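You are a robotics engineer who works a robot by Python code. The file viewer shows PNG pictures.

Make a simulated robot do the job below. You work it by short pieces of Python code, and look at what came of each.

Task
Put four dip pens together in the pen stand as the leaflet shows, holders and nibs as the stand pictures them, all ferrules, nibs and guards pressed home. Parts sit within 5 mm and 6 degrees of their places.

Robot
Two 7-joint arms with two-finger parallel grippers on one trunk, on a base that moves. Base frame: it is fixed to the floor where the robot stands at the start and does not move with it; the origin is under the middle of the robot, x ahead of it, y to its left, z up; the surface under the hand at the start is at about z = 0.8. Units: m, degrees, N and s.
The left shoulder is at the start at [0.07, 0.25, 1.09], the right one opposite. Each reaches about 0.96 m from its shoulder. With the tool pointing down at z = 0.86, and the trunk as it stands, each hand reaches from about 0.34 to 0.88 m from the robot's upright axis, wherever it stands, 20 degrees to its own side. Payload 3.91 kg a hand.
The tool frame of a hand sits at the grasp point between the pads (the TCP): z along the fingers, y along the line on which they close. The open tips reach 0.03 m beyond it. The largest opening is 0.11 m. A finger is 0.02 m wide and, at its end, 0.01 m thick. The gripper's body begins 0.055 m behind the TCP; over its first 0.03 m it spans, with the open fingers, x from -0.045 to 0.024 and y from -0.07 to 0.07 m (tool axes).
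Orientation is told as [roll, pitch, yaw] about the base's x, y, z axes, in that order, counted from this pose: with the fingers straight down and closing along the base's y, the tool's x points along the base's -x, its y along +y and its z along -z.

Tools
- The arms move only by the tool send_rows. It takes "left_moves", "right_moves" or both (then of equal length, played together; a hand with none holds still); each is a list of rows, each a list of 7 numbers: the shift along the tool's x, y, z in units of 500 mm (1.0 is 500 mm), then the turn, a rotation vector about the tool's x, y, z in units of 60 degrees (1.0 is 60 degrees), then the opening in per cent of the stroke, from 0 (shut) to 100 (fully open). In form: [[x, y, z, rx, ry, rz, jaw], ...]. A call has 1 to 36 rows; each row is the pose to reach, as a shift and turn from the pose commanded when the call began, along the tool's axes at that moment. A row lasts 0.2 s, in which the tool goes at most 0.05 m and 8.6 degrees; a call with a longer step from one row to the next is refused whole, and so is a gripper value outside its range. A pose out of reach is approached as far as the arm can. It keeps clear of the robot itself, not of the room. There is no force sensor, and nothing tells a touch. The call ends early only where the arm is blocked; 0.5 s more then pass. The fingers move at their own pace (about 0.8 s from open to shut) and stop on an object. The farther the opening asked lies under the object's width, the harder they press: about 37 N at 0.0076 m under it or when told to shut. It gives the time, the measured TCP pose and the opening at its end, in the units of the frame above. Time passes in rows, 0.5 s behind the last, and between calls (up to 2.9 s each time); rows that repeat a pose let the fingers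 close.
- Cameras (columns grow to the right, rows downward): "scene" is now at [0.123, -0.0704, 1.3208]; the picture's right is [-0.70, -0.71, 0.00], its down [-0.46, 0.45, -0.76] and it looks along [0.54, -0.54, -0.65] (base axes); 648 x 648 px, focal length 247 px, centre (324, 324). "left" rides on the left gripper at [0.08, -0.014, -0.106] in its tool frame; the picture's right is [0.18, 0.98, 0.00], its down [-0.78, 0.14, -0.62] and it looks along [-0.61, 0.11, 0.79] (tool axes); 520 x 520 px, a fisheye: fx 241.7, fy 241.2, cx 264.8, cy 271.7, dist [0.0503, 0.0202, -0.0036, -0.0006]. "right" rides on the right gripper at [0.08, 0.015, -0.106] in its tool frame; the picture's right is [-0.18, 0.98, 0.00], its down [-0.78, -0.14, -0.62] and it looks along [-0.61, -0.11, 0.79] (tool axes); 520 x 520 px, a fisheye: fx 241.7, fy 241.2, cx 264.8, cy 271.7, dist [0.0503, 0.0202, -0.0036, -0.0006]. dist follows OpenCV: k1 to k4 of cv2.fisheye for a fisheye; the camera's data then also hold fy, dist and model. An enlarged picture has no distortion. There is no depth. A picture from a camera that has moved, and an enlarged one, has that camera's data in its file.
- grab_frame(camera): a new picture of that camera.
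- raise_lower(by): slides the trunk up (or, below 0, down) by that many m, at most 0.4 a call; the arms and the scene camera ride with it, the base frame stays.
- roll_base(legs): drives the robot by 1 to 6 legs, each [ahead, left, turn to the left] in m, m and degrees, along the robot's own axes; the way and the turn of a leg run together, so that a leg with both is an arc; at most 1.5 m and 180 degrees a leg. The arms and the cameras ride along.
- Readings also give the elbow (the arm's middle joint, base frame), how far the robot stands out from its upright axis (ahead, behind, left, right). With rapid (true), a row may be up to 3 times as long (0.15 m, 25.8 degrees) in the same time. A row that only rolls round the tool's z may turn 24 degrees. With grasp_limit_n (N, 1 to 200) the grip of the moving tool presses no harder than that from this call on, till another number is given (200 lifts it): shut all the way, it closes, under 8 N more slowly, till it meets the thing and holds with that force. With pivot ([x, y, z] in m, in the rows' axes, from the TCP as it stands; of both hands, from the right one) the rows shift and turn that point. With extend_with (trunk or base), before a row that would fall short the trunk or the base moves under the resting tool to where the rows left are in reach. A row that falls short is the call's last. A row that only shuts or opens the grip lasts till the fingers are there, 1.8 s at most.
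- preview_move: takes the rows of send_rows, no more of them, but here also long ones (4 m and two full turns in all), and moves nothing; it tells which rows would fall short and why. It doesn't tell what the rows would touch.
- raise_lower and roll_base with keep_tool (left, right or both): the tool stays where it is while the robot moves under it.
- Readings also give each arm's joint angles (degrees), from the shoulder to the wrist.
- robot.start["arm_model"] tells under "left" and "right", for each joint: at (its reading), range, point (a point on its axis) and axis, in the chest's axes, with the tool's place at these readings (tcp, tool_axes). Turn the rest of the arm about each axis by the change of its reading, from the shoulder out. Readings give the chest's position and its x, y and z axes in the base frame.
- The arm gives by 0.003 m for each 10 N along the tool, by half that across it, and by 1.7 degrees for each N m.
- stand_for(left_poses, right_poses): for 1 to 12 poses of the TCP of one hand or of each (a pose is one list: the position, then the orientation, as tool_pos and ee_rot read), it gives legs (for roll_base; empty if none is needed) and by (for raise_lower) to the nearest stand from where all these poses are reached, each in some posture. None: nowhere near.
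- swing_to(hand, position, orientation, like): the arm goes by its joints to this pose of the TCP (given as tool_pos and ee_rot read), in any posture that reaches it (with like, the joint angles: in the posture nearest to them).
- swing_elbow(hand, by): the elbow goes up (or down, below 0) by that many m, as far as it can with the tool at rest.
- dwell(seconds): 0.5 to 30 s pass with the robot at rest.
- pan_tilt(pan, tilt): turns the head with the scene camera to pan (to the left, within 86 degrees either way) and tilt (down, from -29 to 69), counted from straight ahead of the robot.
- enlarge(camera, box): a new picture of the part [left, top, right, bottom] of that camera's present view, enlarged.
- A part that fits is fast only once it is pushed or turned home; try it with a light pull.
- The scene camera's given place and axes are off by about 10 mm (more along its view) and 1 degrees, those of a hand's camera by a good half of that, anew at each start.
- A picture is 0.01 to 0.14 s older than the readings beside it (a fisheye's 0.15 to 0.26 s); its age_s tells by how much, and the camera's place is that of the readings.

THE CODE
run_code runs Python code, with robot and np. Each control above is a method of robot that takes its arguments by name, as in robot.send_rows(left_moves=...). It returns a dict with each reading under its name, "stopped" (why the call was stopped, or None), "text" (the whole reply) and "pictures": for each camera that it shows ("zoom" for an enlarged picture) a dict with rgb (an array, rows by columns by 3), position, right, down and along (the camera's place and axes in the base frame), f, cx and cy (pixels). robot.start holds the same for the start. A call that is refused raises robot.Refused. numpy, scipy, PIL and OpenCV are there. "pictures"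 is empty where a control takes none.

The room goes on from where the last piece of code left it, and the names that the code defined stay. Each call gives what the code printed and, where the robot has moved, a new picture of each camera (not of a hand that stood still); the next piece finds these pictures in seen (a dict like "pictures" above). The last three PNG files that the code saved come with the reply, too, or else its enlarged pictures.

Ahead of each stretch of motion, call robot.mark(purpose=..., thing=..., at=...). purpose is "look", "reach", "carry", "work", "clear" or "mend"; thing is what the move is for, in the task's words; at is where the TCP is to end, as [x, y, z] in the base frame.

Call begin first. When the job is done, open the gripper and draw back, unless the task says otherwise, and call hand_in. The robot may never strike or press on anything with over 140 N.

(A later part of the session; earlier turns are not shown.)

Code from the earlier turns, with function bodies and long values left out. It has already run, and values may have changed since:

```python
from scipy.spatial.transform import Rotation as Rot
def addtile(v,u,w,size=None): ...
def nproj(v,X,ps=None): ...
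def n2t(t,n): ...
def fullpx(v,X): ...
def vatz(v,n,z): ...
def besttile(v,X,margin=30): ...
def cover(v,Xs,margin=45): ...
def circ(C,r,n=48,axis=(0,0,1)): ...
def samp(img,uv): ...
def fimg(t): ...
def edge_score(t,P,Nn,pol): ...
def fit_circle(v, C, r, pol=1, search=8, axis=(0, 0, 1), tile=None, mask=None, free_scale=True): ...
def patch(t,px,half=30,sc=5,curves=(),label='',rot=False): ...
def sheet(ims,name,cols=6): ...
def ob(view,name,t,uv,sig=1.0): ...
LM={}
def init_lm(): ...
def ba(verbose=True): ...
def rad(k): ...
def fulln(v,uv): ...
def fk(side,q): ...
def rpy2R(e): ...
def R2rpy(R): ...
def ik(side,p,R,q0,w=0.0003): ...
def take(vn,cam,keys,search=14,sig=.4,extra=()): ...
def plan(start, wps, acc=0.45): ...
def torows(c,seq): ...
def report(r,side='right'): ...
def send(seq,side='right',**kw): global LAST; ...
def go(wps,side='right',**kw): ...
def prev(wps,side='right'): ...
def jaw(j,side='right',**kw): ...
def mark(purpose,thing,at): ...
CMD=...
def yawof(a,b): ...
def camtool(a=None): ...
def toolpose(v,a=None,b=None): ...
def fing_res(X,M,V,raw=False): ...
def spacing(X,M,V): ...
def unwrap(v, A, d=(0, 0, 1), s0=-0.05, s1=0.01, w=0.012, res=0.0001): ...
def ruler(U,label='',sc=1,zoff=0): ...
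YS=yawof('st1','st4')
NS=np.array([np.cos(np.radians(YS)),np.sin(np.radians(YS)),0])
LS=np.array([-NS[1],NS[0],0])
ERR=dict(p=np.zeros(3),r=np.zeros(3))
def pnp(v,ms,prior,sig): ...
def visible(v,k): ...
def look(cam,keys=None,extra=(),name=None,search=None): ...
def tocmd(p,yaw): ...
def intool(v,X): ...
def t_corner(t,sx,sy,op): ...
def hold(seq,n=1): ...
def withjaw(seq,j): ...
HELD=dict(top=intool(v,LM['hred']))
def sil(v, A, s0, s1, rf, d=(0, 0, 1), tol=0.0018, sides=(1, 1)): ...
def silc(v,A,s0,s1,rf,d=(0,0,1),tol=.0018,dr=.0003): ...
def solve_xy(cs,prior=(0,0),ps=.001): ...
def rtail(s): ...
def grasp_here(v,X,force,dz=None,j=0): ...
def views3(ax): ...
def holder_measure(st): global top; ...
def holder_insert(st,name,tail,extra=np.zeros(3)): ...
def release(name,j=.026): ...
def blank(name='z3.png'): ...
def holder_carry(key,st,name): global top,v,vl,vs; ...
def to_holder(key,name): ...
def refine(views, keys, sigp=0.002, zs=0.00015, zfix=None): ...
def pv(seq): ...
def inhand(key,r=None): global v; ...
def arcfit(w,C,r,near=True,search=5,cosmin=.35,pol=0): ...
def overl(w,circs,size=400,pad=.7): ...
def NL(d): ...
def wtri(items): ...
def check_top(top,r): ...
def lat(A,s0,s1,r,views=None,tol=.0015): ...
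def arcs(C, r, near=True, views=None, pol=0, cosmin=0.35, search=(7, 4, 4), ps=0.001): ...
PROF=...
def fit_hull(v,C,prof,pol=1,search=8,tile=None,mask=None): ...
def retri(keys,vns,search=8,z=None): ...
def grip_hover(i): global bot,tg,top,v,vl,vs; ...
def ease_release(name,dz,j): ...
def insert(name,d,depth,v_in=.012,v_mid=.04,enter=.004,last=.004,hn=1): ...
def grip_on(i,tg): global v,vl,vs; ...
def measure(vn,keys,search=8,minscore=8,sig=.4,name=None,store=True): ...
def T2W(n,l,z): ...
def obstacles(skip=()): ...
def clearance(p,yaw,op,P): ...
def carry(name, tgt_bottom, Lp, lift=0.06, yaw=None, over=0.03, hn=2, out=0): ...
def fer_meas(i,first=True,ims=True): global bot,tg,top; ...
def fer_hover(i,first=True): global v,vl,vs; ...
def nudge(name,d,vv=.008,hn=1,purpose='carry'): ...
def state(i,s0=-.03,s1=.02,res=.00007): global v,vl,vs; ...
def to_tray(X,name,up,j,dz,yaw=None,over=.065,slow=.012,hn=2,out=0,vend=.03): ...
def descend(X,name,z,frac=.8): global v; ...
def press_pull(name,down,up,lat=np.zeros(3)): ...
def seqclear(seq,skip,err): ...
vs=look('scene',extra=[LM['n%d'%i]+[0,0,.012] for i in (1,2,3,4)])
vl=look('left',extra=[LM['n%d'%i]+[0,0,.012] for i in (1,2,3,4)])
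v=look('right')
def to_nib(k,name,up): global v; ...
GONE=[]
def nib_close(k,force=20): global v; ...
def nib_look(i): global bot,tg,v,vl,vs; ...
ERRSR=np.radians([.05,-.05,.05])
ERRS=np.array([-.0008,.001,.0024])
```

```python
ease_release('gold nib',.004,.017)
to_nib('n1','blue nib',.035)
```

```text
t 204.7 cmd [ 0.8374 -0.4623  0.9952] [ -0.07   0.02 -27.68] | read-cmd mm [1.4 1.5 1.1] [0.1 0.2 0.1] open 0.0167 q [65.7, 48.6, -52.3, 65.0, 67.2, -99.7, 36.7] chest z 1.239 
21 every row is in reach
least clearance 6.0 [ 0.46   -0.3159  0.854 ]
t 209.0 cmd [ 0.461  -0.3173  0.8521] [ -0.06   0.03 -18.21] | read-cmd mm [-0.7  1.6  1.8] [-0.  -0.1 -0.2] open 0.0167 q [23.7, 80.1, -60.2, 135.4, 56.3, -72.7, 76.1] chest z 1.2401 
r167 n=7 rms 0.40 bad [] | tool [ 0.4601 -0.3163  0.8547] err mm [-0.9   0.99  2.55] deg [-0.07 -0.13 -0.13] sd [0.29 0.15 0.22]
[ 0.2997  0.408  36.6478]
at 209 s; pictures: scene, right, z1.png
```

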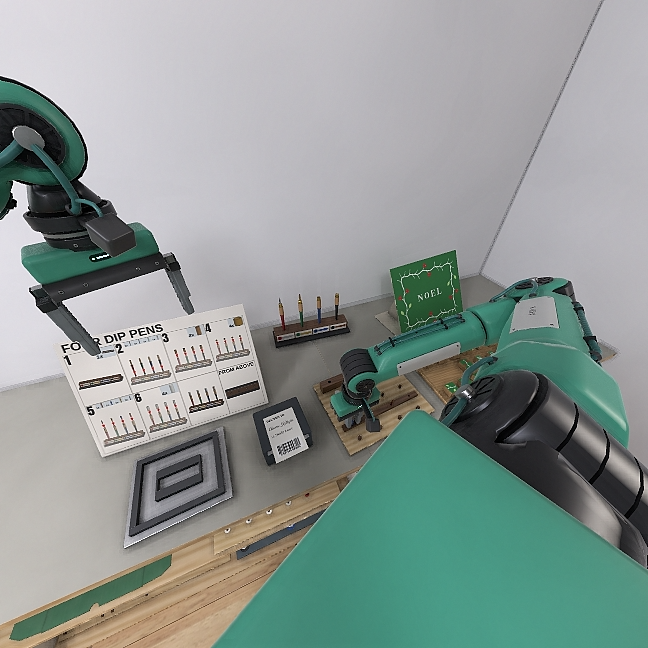

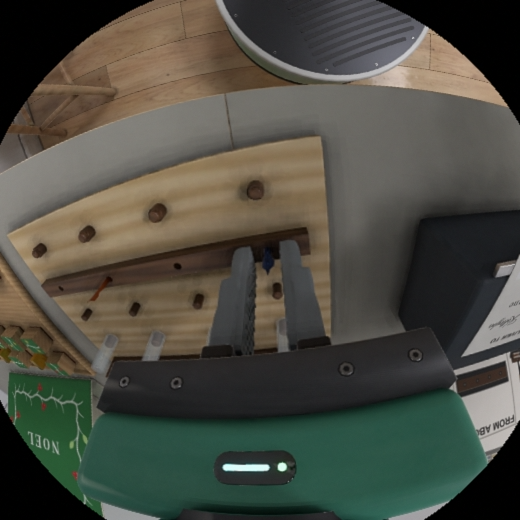

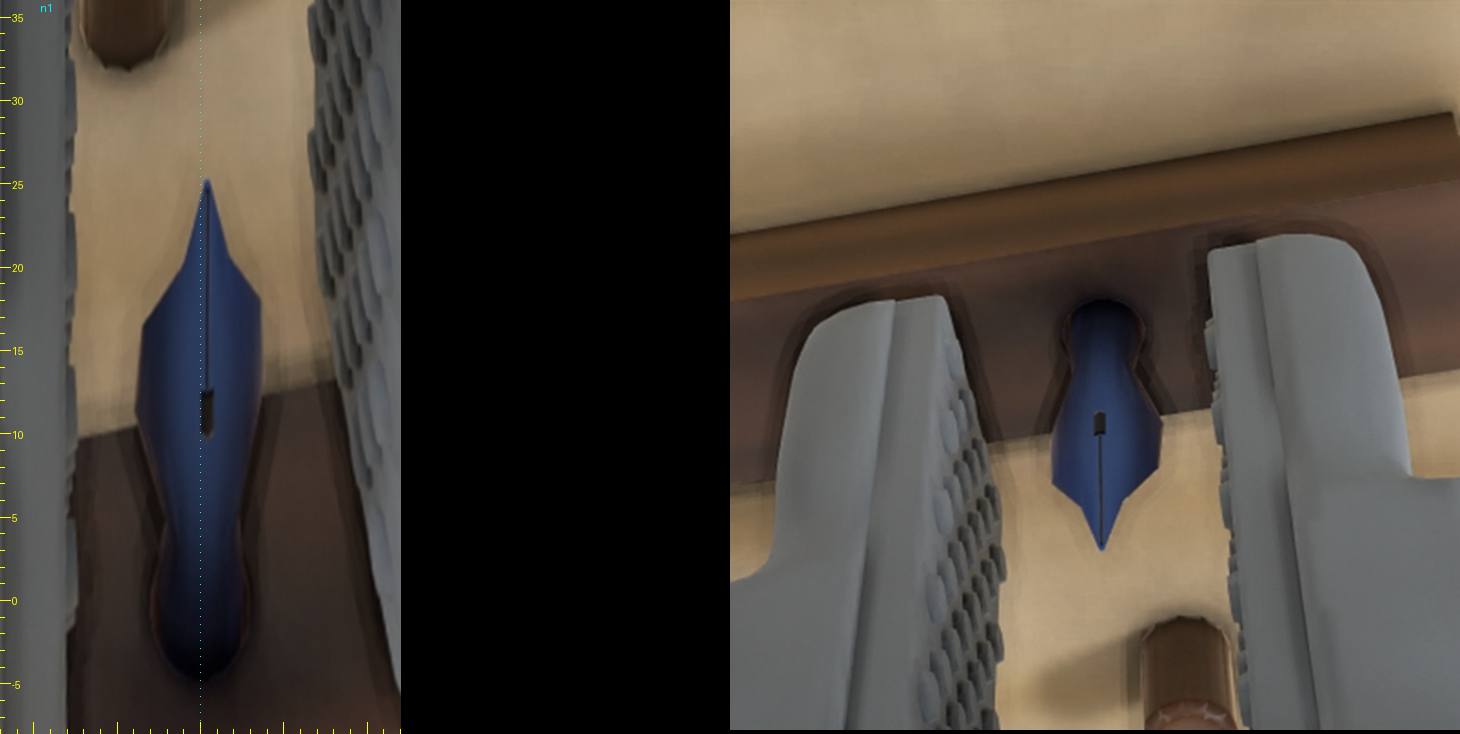

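```python
nib_close('n1')
```

```text
t 210.0 cmd [ 0.461  -0.3173  0.8521] [ -0.06   0.03 -18.21] | read-cmd mm [-0.3  1.2  1.8] [ 0.1  0.1 -0.2] open 0.0057 q [23.7, 80.1, -60.1, 135.2, 56.7, -72.6, 75.8] chest z 1.2401 
r168 n=6 rms 0.56 bad [] | tool [ 0.4599 -0.3166  0.8548] err mm [-1.02  0.67  2.68] deg [ 0.05 -0.03 -0.12] sd [0.29 0.17 0.29]
[ 0.1952  0.7006 36.7772]
at 210 s; pictures: scene, right, z1.png
```

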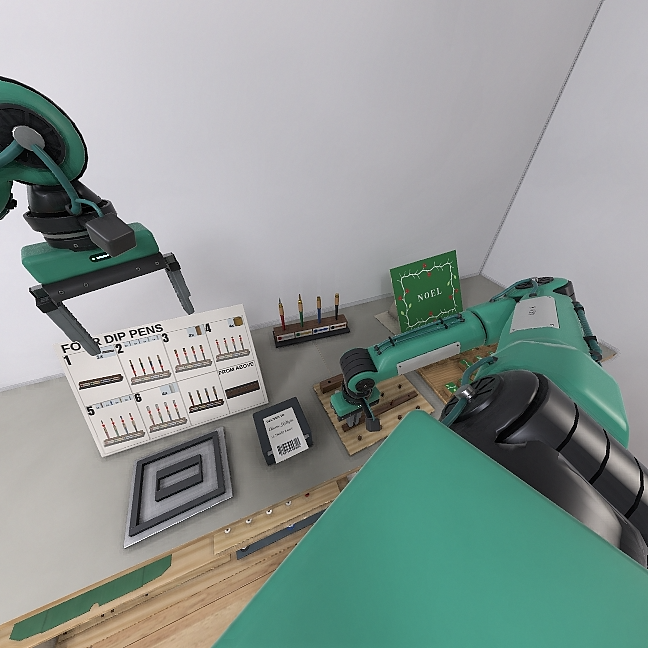

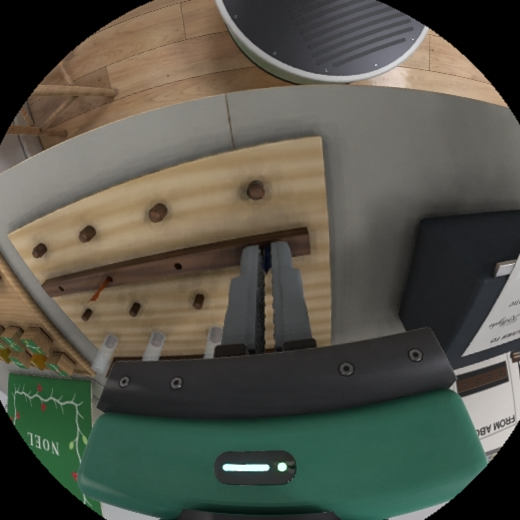

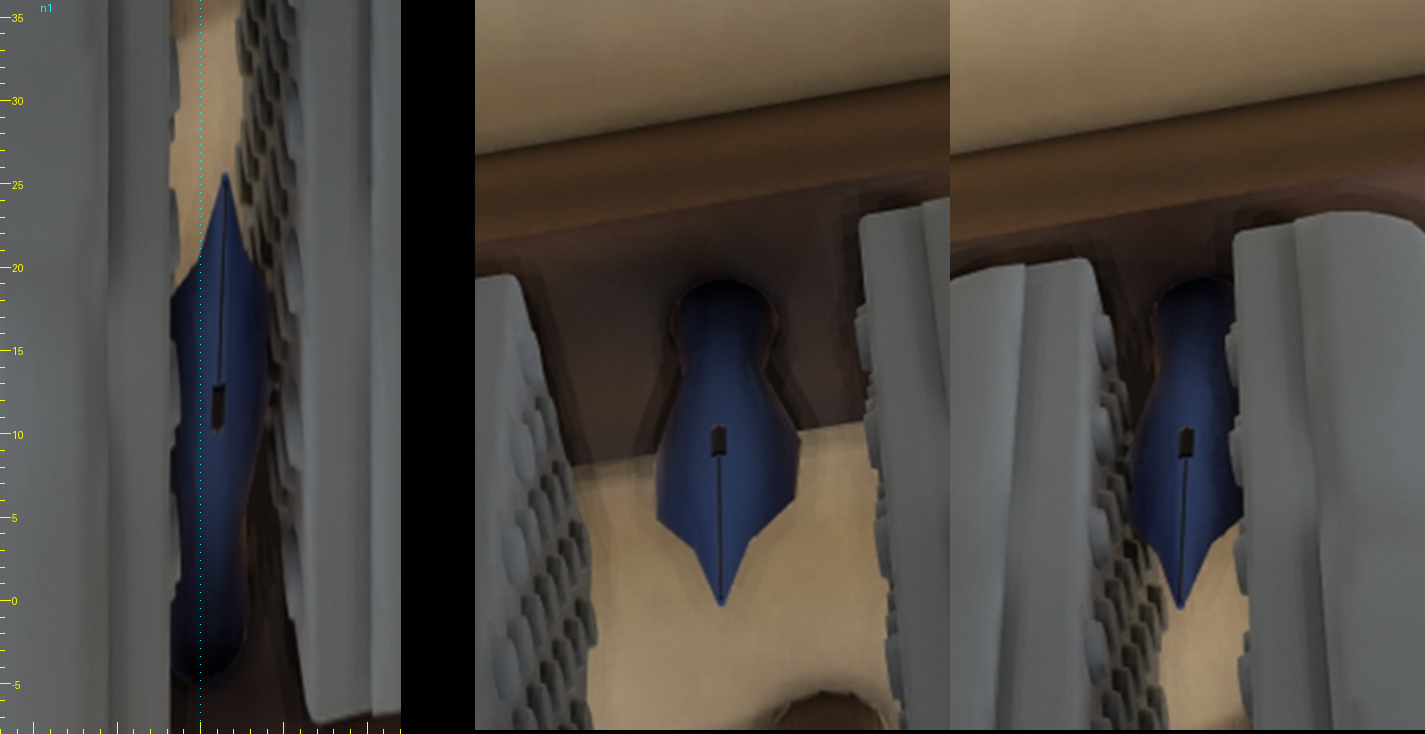

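```python
exec(r'''
def carry(name,tgt_bottom,Lp,lift=.06,yaw=None,over=.03,hn=2,out=0):
    p0=CMD['right']['p'].copy();Rt=rpy2R([0,0,YS if yaw is None else yaw])
    a=Rt@HELD['ax'];a/=np.linalg.norm(a)
    if np.hypot(*a[:2])>.01:Rt=Rot.from_rotvec(np.cross(a,[0,0,1])).as_matrix()@Rt
    R=Rot.from_rotvec(-ERRSR).as_matrix()@Rt
    tgt=np.array(tgt_bottom)-Rt@(HELD['top']-Lp*HELD['ax']);p=tgt-ERRS
    mark('carry',name,tgt)
    wps=[dict(p=p0+[0,0,.016],v=.05),dict(p=p0+[0,0,lift]+out*NS,v=.15,b=.015),dict(p=p+[0,0,over]-.09*NS,R=R,v=.24,b=.07),dict(p=p+[0,0,over],v=.15,b=.018),dict(p=p+[0,0,.008],v=.05),dict(p=p,v=.012)]
    seq=hold(plan(CMD['right'],wps),hn);assert pv(seq);send(seq)
    ERR['p']=ERRS.copy();ERR['r']=ERRSR.copy()
''')
GONE.append('n1');HELD['top'][1]=.00053;HELD['ax']=HELD['ax']+[0,-.032,0]
ERRS=np.array([-.0008,.0007,.0023])
carry('blue nib',LM['h3']+[0,0,.004],.010,lift=.055)
nib_look(3)
```

```text
23 every row is in reach
t 214.7 cmd [ 0.8062 -0.5213  1.0103] [ -1.91   0.04 -27.68] | read-cmd mm [0.6 0.3 1.7] [ 0.1 -0.1 -0.1] open 0.006 q [63.6, 54.3, -48.9, 66.8, 66.5, -101.5, 32.3] chest z 1.2414 
r169 n=5 rms 0.78 bad [] | tool [ 0.8049 -0.5214  1.0123] err mm [-1.33 -0.15  1.96] deg [ 0.04 -0.37 -0.05] sd [0.23 0.53 0.16]
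s170 n=16 rms 0.58 bad []
l171 n=6 rms 0.27 bad []
predicted [ 0.16 -0.89  3.66]
at 215 s; pictures: scene, right, z1.png
```

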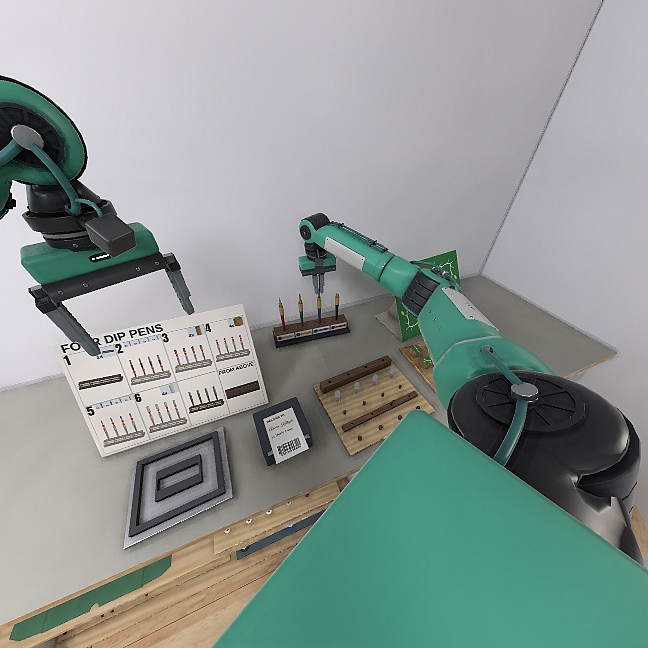

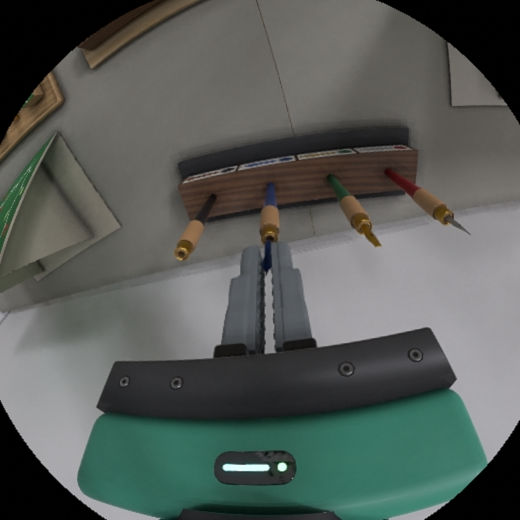

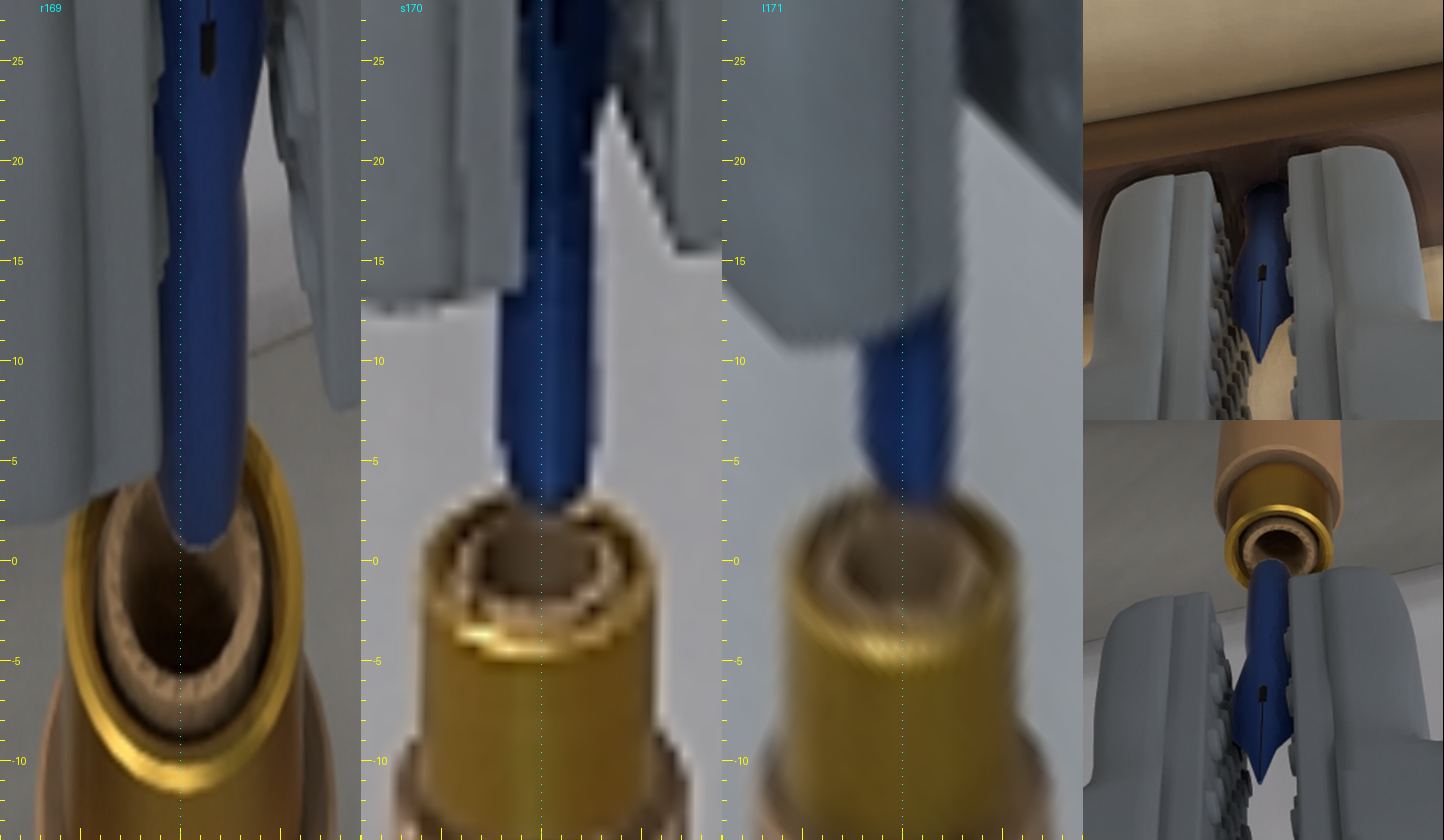

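```python
insert('blue nib',.00025*LS-[0,0,.0038],.0105,v_in=.008,v_mid=.012,hn=1)
state(3,s0=-.015,s1=.035)
```

```text
t 216.8 cmd [ 0.8064 -0.521   0.996 ] [ -1.91   0.04 -27.68] | read-cmd mm [-0.7  1.1  1.6] [ 0.   0.1 -0. ] open 0.006 q [63.6, 54.6, -51.0, 66.6, 67.7, -99.7, 32.7] chest z 1.2377 
r172 n=5 rms 0.54 bad [] | tool [ 0.8047 -0.5207  0.9984] err mm [-1.65  0.38  2.42] deg [ 0.07 -0.25 -0.01] sd [0.19 0.5  0.13]
s173 n=16 rms 0.60 bad []
l174 n=6 rms 0.28 bad []
held top (if not slipped) [-0.49 -0.36 -0.18]
at 217 s; pictures: scene, right, z1.png
```

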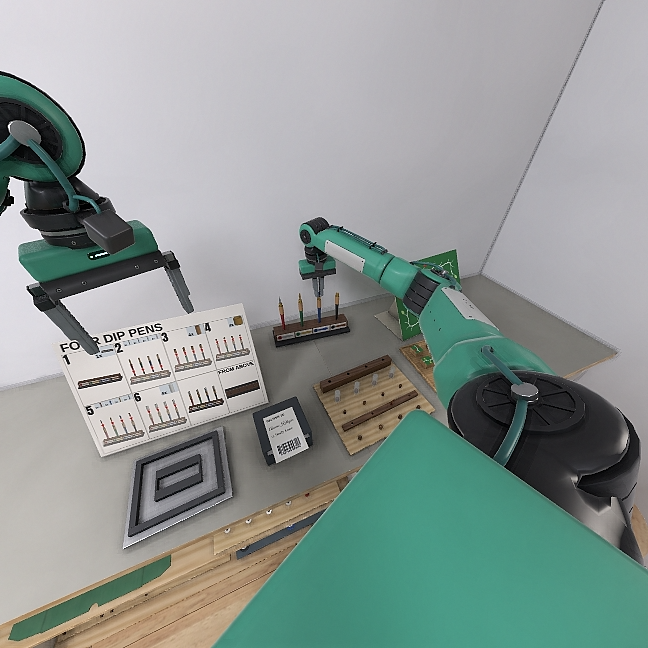

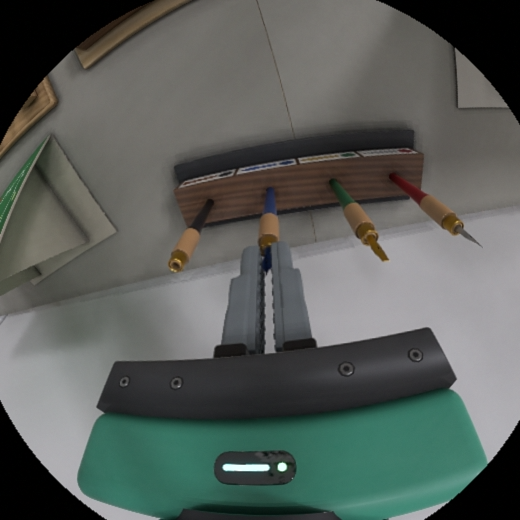

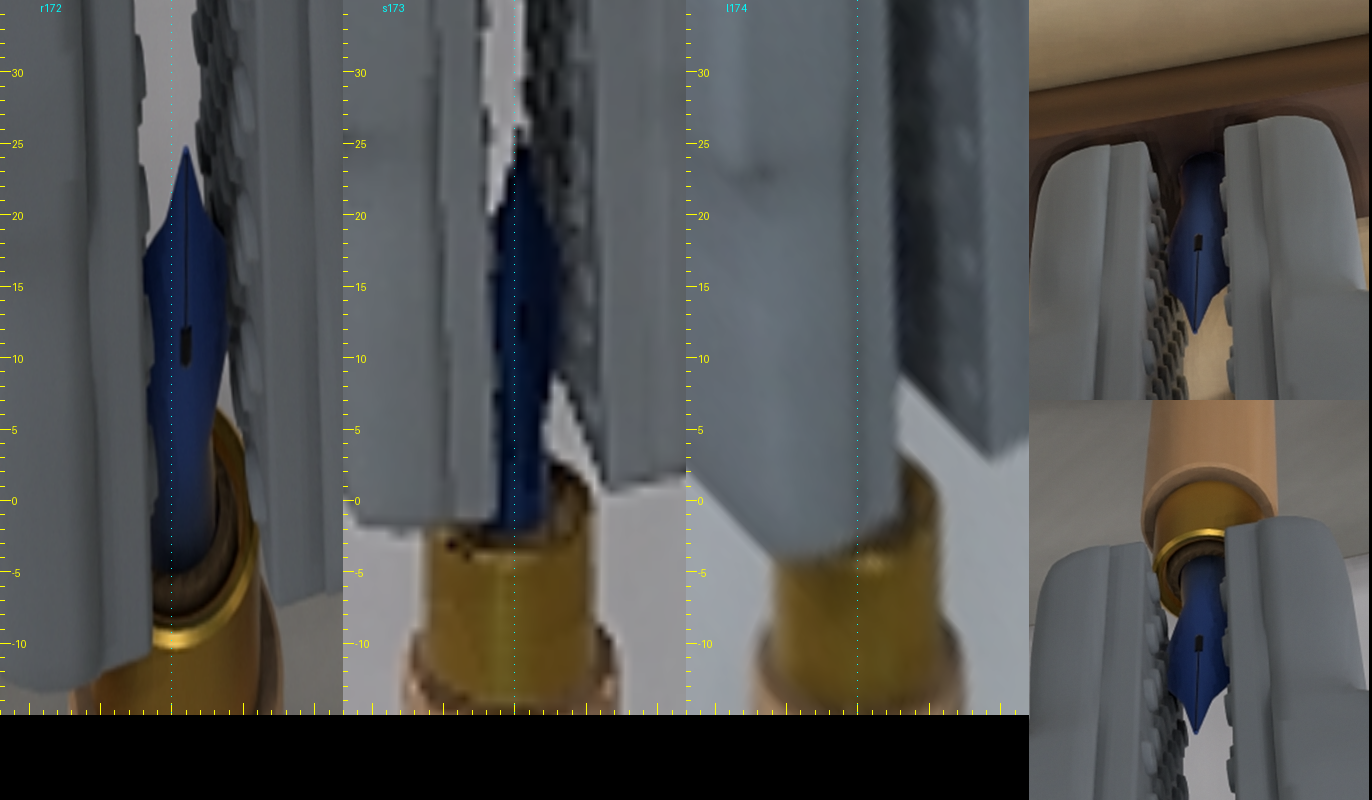

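```python
press_pull('blue nib',.0055,.004,lat=.0003*NS)
state(3,s0=-.055,s1=.035,res=.0001)
```

```text
t 218.7 cmd [ 0.8066 -0.5212  1.    ] [ -1.91   0.04 -27.68] | read-cmd mm [0.1 2.6 0.2] [ 0.   0.1 -0. ] open 0.006 q [63.8, 54.5, -50.8, 66.6, 67.5, -100.1, 32.6] chest z 1.2376 
r175 n=5 rms 0.66 bad [] | tool [ 0.8052 -0.5208  1.0009] err mm [-1.38  0.39  0.85] deg [ 0.09 -0.25 -0.02] sd [0.19 0.5  0.13]
s176 n=16 rms 0.47 bad []
l177 n=6 rms 0.23 bad []
held top (if not slipped) [ 0.03 -0.21  2.25]
at 219 s; pictures: scene, right, z1.png
```

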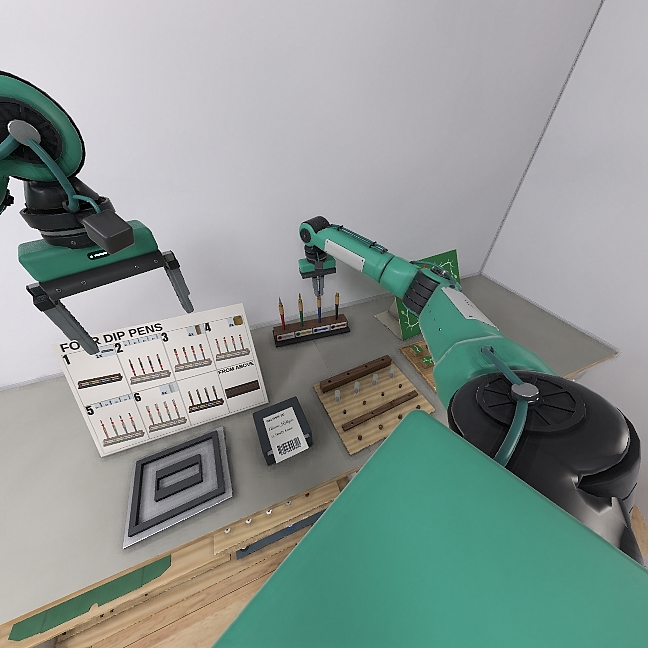

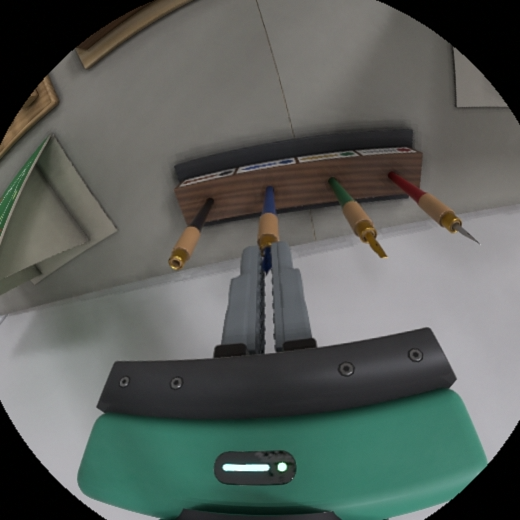

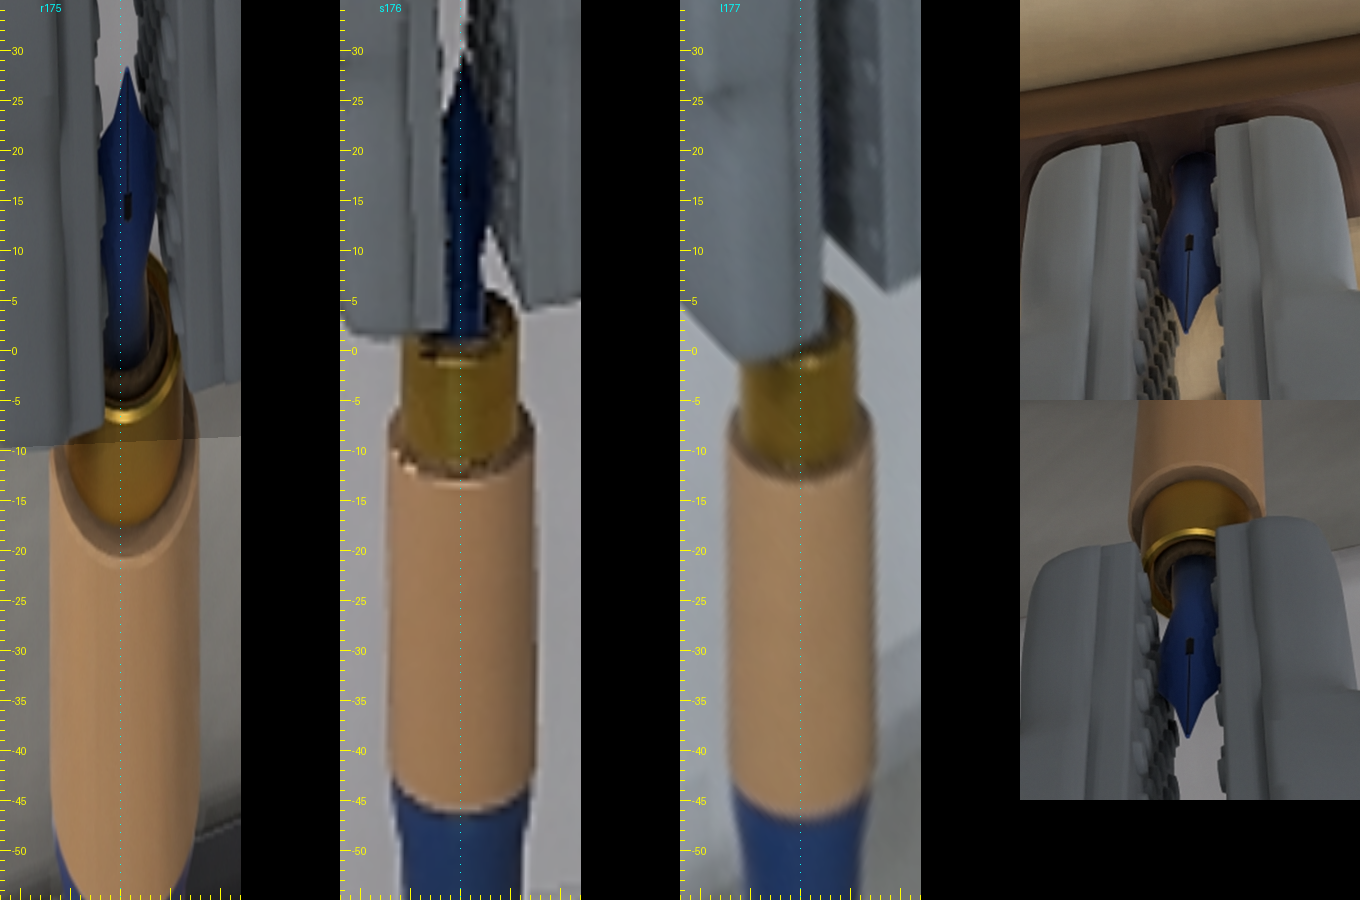

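```python
ease_release('blue nib',.004,.018)
to_nib('n3','copper nib',.035)
```

```text
t 219.8 cmd [ 0.8066 -0.5212  0.996 ] [ -1.91   0.04 -27.68] | read-cmd mm [-0.4  3.1  1.5] [ 0.   0.1 -0. ] open 0.0184 q [63.6, 54.4, -50.9, 66.4, 67.5, -99.8, 32.6] chest z 1.2377 
21 every row is in reach
least clearance 6.0 [ 0.4194 -0.4394  0.854 ]
t 224.1 cmd [ 0.4204 -0.4408  0.8521] [ -0.06   0.03 -18.21] | read-cmd mm [-0.2  2.2  0.2] [ 0.2  0.2 -0.1] open 0.0184 q [25.9, 100.1, -71.3, 130.0, 64.8, -50.5, 59.2] chest z 1.2368 
r178 n=6 rms 0.61 bad [] | tool [ 0.4202 -0.4394  0.8533] err mm [-0.26  1.38  1.16] deg [ 0.08 -0.07  0.05] sd [0.27 0.31 0.21]
[ 0.7158 -0.2387 35.2567]
at 224 s; pictures: scene, right, z1.png
```

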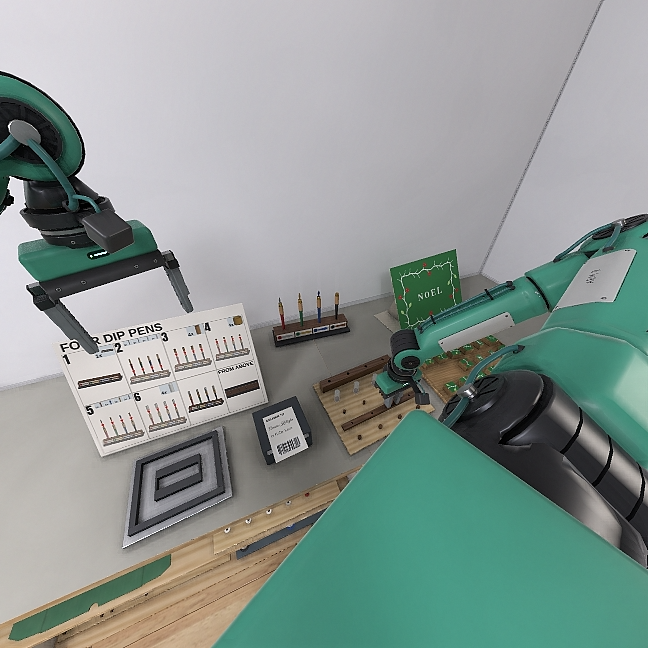

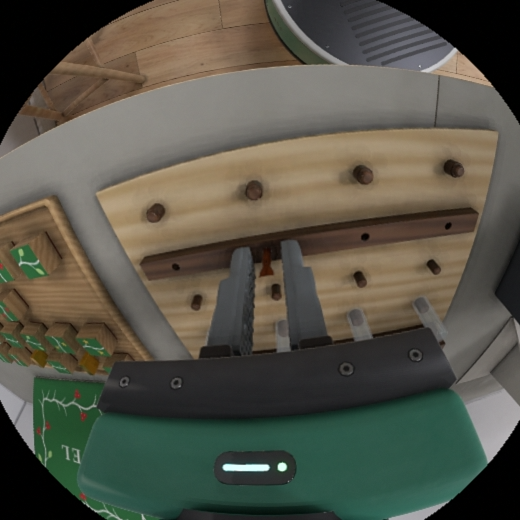

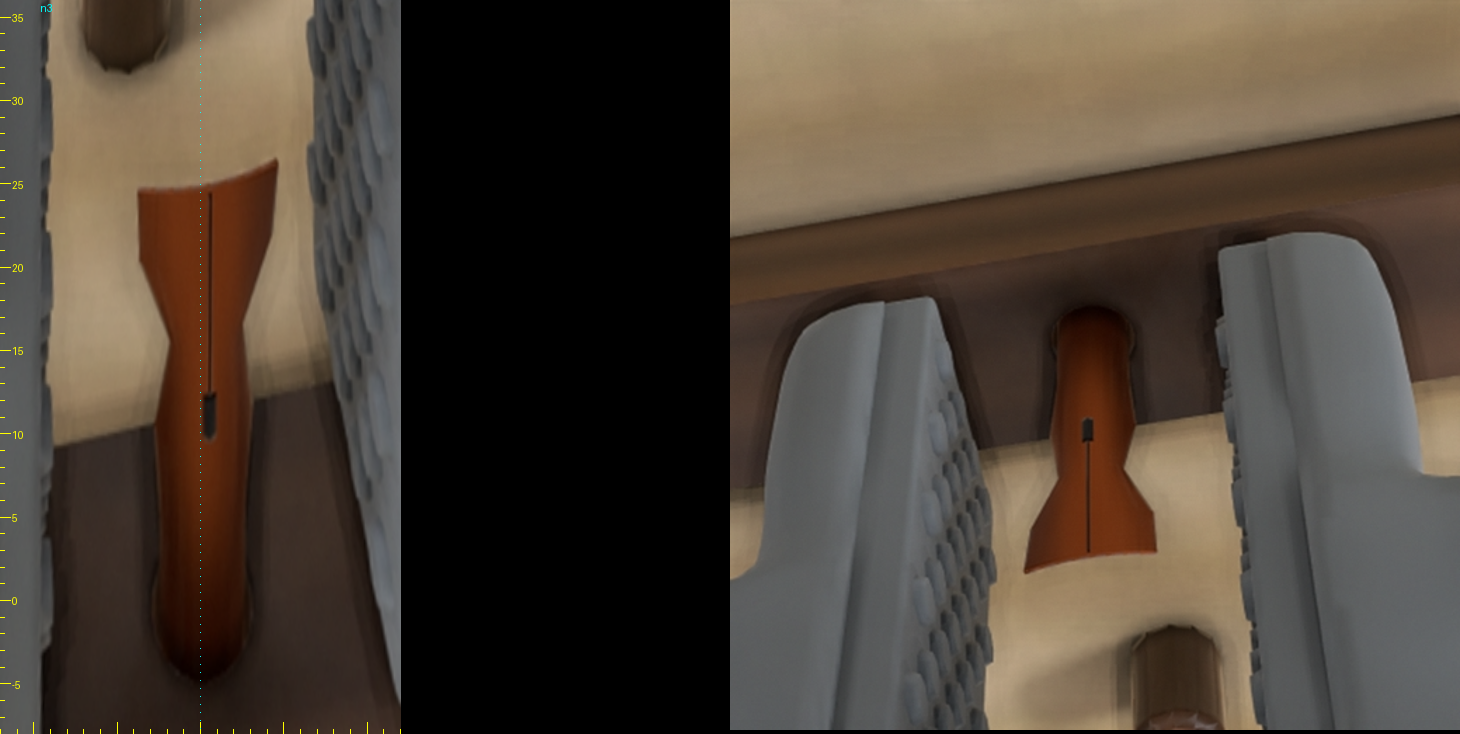

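```python
nib_close('n3')
```

```text
t 225.1 cmd [ 0.4204 -0.4408  0.8521] [ -0.06   0.03 -18.21] | read-cmd mm [0.1 1.9 0.2] [-0.1 -0.1 -0.2] open 0.0067 q [25.9, 100.1, -71.3, 130.0, 64.5, -50.5, 59.4] chest z 1.2368 
r179 n=5 rms 0.44 bad [] | tool [ 0.4205 -0.4396  0.8536] err mm [0.04 1.18 1.47] deg [-0.05 -0.09 -0.  ] sd [0.23 0.32 0.18]
[ 1.1033 -0.0674 35.5673]
at 225 s; pictures: scene, right, z1.png
```

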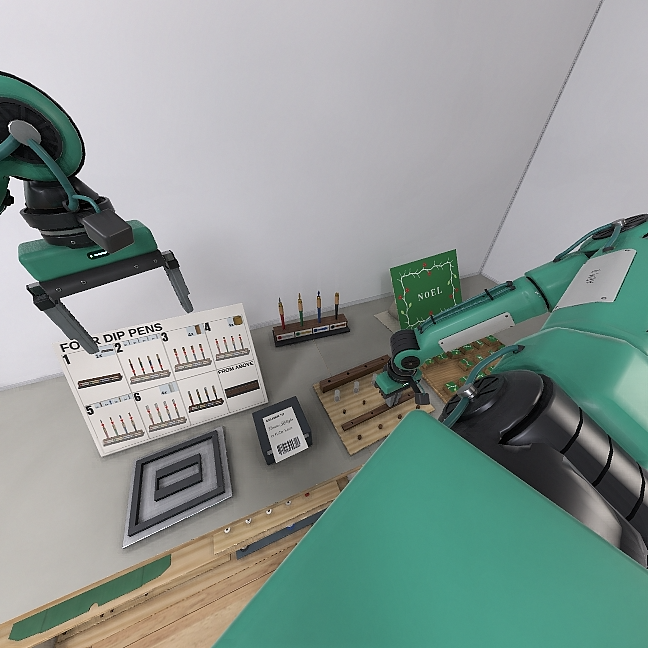

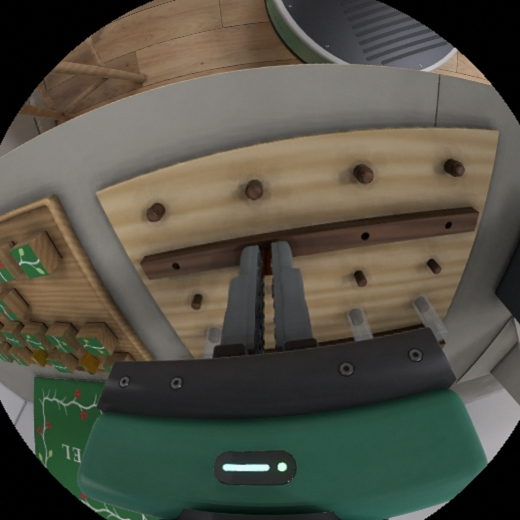

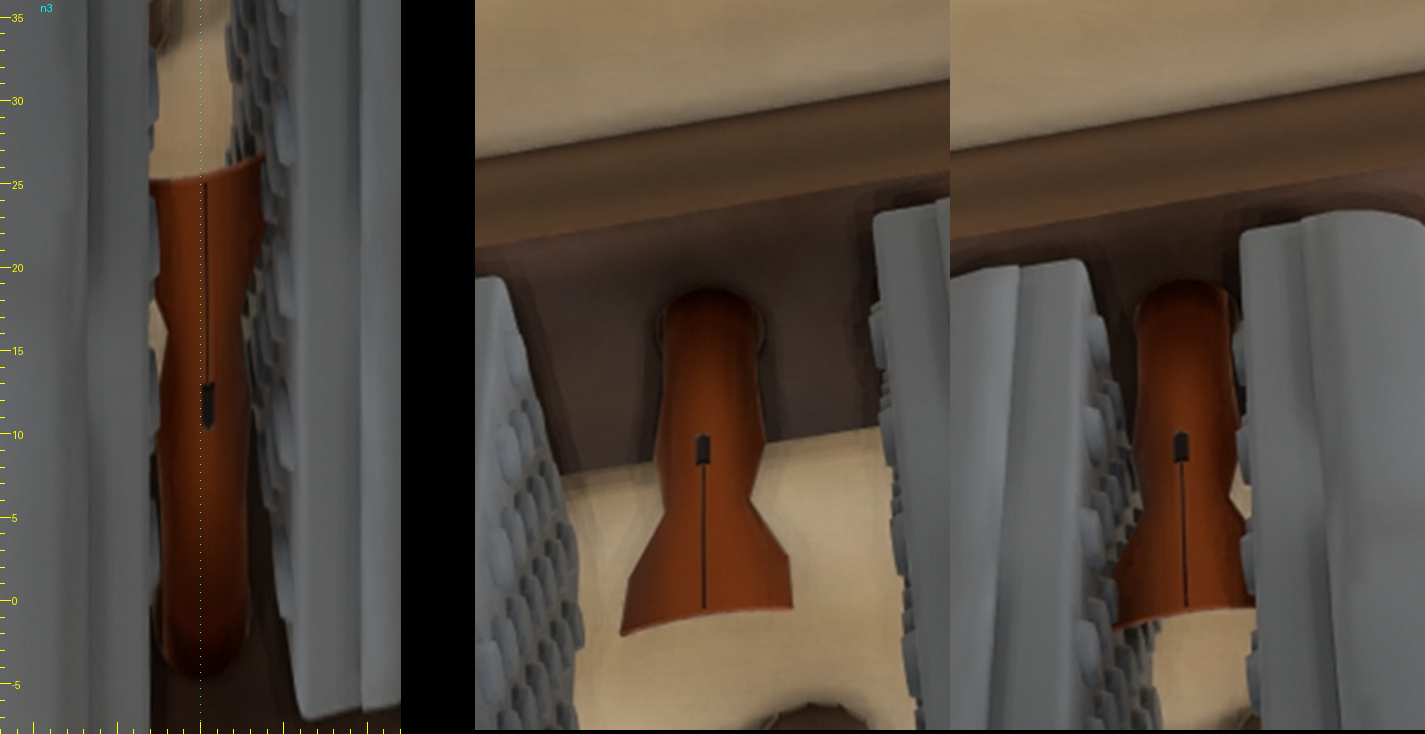

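```python
GONE.append('n3');HELD['top'][1]=-.0004;HELD['top'][0]-=.0002
ERRS=np.array([-.0006,.0007,.0021])
carry('copper nib',LM['h4']+[0,0,.004],.010,lift=.055)
nib_look(4)
```

```text
23 every row is in reach
t 229.8 cmd [ 0.775  -0.5824  1.0093] [ -0.07   0.02 -27.68] | read-cmd mm [ 1.1  0.3 -0.2] [-0.   0.2  0.1] open 0.0067 q [61.9, 60.2, -47.7, 65.2, 70.0, -99.5, 25.8] chest z 1.2376 
r180 n=4 rms 0.46 bad [] | tool [ 0.774  -0.5825  1.0104] err mm [-0.98 -0.05  1.14] deg [-0.03  0.02  0.13] sd [0.62 0.55 0.43]
s181 n=16 rms 0.66 bad []
l182 n=6 rms 0.23 bad []
predicted [-0.01 -0.92  3.04]
at 230 s; pictures: scene, right, z1.png
```

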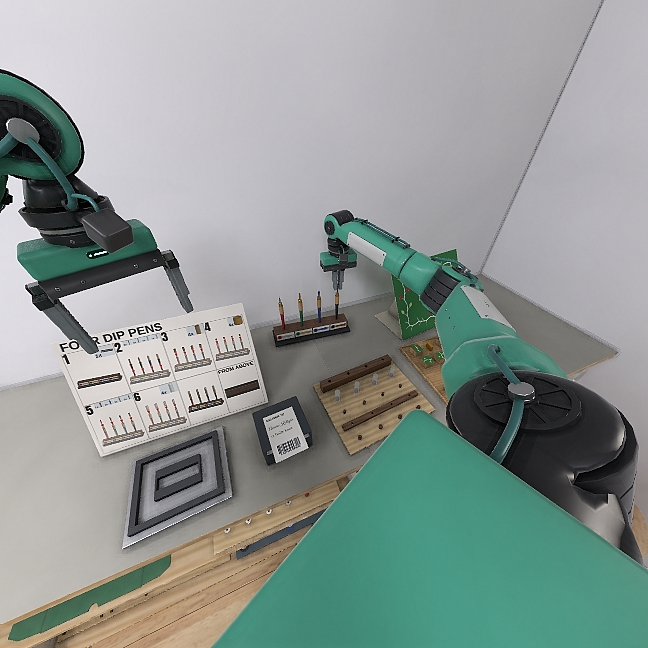

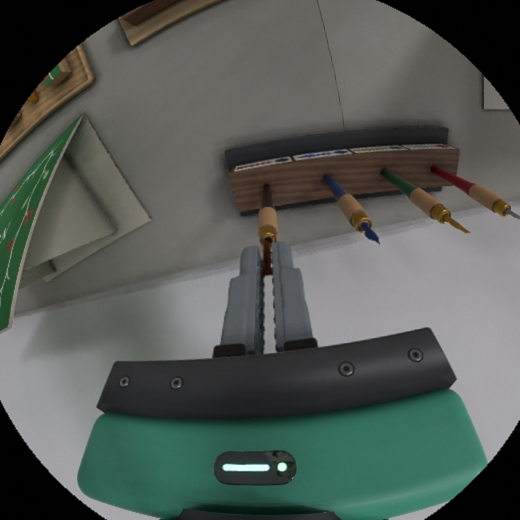

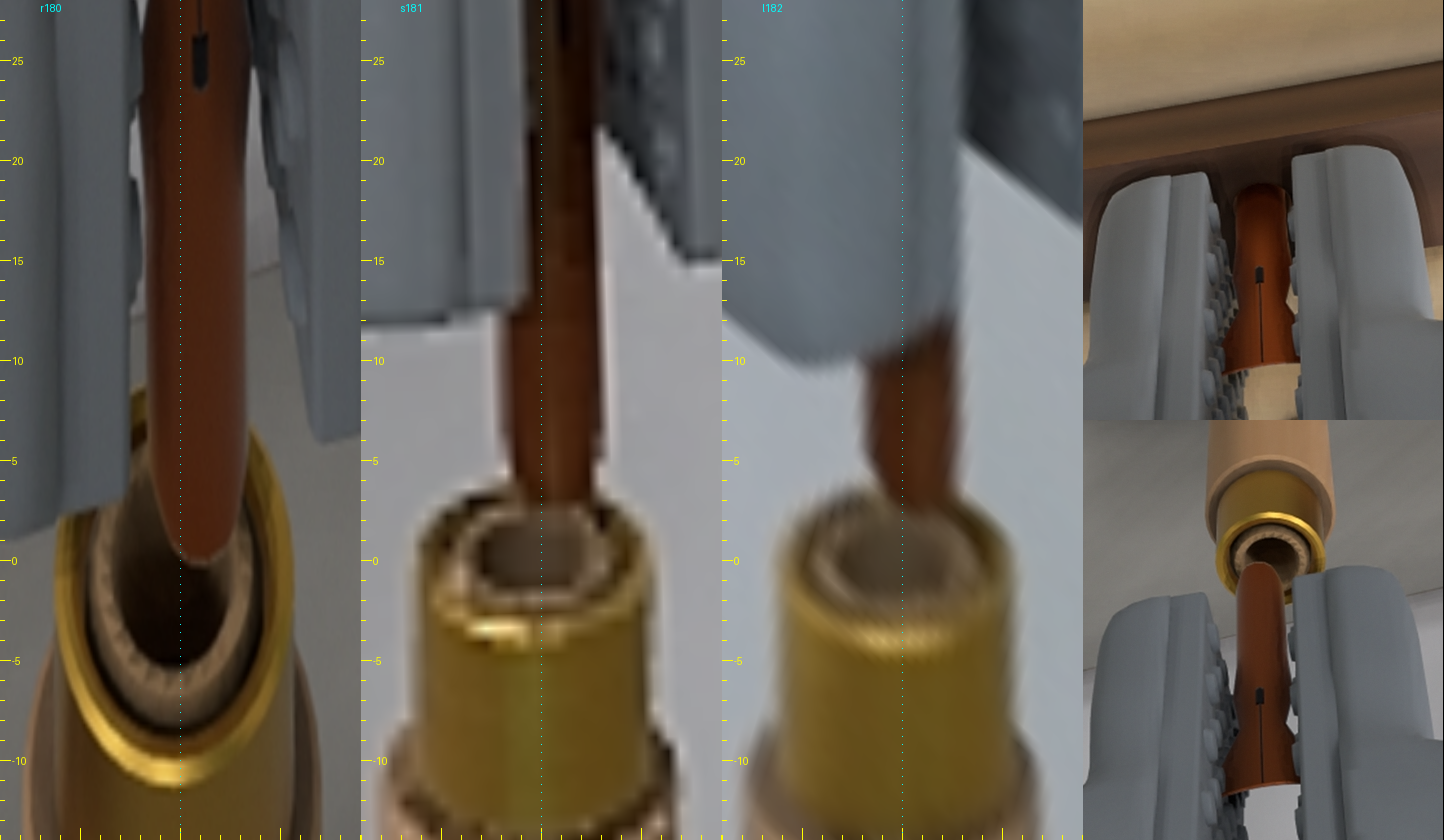

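```python
exec(r'''
PROF['G']=[(-.0322,.0075),(0,.0075)]
def measG(w,k,search=6):
    C=LM[k];t=besttile(w,np.array([C+[0,0,.004],C-[0,0,.04]]),25)
    if t is None:return None
    up=(n2t(t,nproj(w,C+[0,0,.001]))-n2t(t,nproj(w,C)))[0];up/=np.linalg.norm(up)
    m=fit_hull(w,C,PROF['G'],0,search,tile=t,mask=lambda N:N@up<.5)
    return m if m and m['score']>8 and abs(m['r']-.0075)<.0003 and m['res']<1.2 else None
def pens(views,skip=(),show_=None):
    ims=[];keys=['G%d'%i for i in (1,2,3,4) if i not in skip]
    for w in views:
        for k in keys:
            if not visible(w,k):continue
            if besttile(w,np.array([LM[k]+[0,0,.004],LM[k]-[0,0,.04]]),25) is None:addtile(w,*fullpx(w,LM[k]-[0,0,.018])[0])
            m=measG(w,k,12 if w['cam']=='right' else 5)
            if m:
                w['ms'][k]=m;h=int(np.ptp(m['P'],axis=0).max()*.7);ims.append(patch(m['tile'],m['P'].mean(0),h,100/h,[m['P']],'%s %s r%.2f e%.2f'%(w['name'],k,m['r']*1e3,m['res'])))
            else:w['ms'].pop(k,None)
    refine(views,keys,zs=.00008,zfix=LM['st1'][2]+.107)
    if show_:sheet(ims,show_,6)
''')
for i in (1,2,3,4):LM['G%d'%i]=LM['st%d'%i]+[0,0,.107]
pens([vs,vl,v],show_='z2.png')
bot=v['pt']+v['Rt']@(HELD['top']-.010*HELD['ax']);print('predicted',NL(bot-tg))
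sheet([ruler(unwrap(w,tg,s0=-.012,s1=.016,w=.008,res=.00004),w['name']) for w in (v,vs,vl)],'z1.png',4)
```

```text
G1 N,L,z [ -0.22  -0.1  106.97] sd [0.22 0.2  0.08] seen ['s181', 'l182', 'r180']
   G2 N,L,z [  0.33  -0.08 107.01] sd [0.19 0.19 0.07] seen ['s181', 'l182', 'r180']
   G3 N,L,z [ -0.78   0.1  106.99] sd [0.18 0.18 0.08] seen ['s181', 'l182', 'r180']
   G4 N,L,z [  0.19   0.29 106.99] sd [0.18 0.16 0.08] seen ['s181', 'l182', 'r180']
   cost 5.0
   err [-1.1936  0.3469  1.5373] [-0.1537 -0.0262  0.1152]
predicted [-0.3  -0.74  3.44]
at 230 s; pictures: z2.png, z1.png
```

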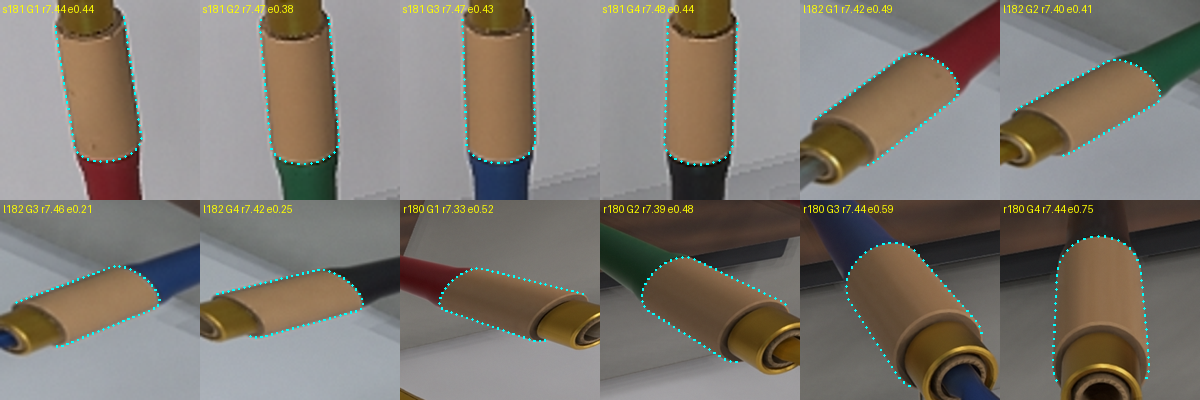

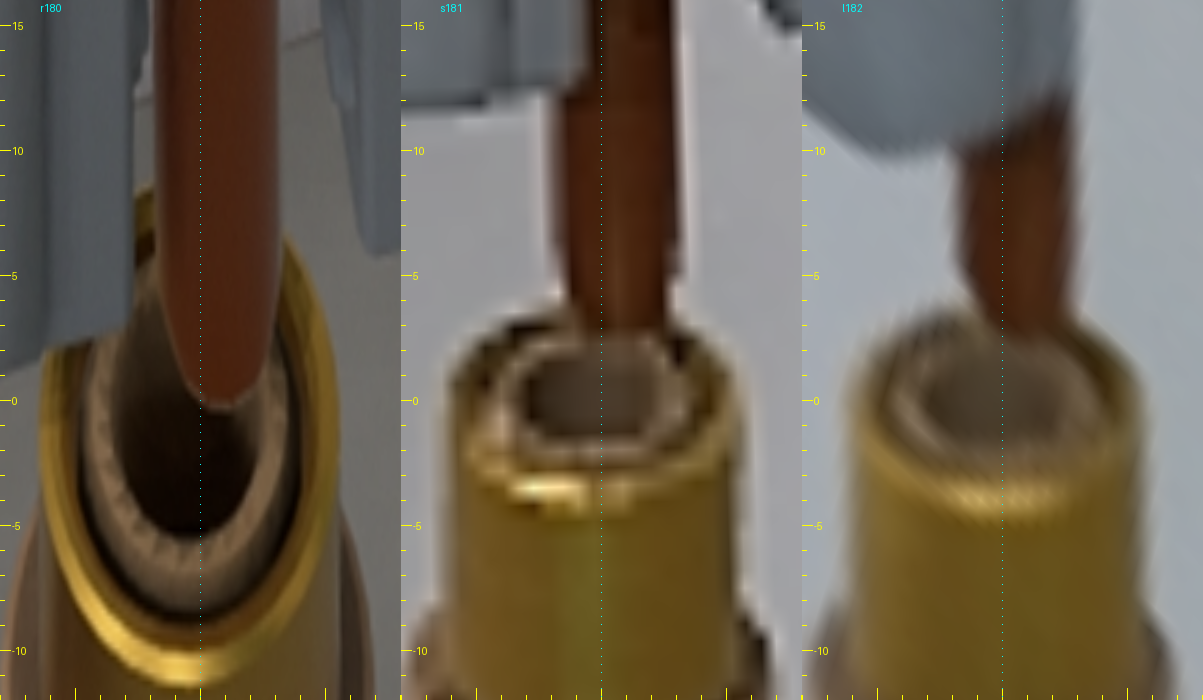

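```python
import inspect
insert('copper nib', .0006*LS+.0002*NS-np.array([0,0,.0038]), .0105, v_in=.008, v_mid=.012, hn=1)
state(4,s0=-.015,s1=.035)
```

```text
t 231.9 cmd [ 0.7754 -0.582   0.995 ] [ -0.07   0.02 -27.68] | read-cmd mm [0.5 1.4 1.5] [-0.   0.2  0.1] open 0.0067 q [60.6, 59.9, -47.7, 65.0, 69.9, -98.2, 25.8] chest z 1.2376 
r183 n=4 rms 0.41 bad [] | tool [ 0.7743 -0.5811  0.9972] err mm [-1.07  0.85  2.22] deg [-0.04 -0.09  0.15] sd [0.58 0.51 0.4 ]
s184 n=16 rms 0.53 bad []
l185 n=6 rms 0.29 bad []
held top (if not slipped) [-0.23  0.46 -0.18]
at 232 s; pictures: scene, right, z1.png
```

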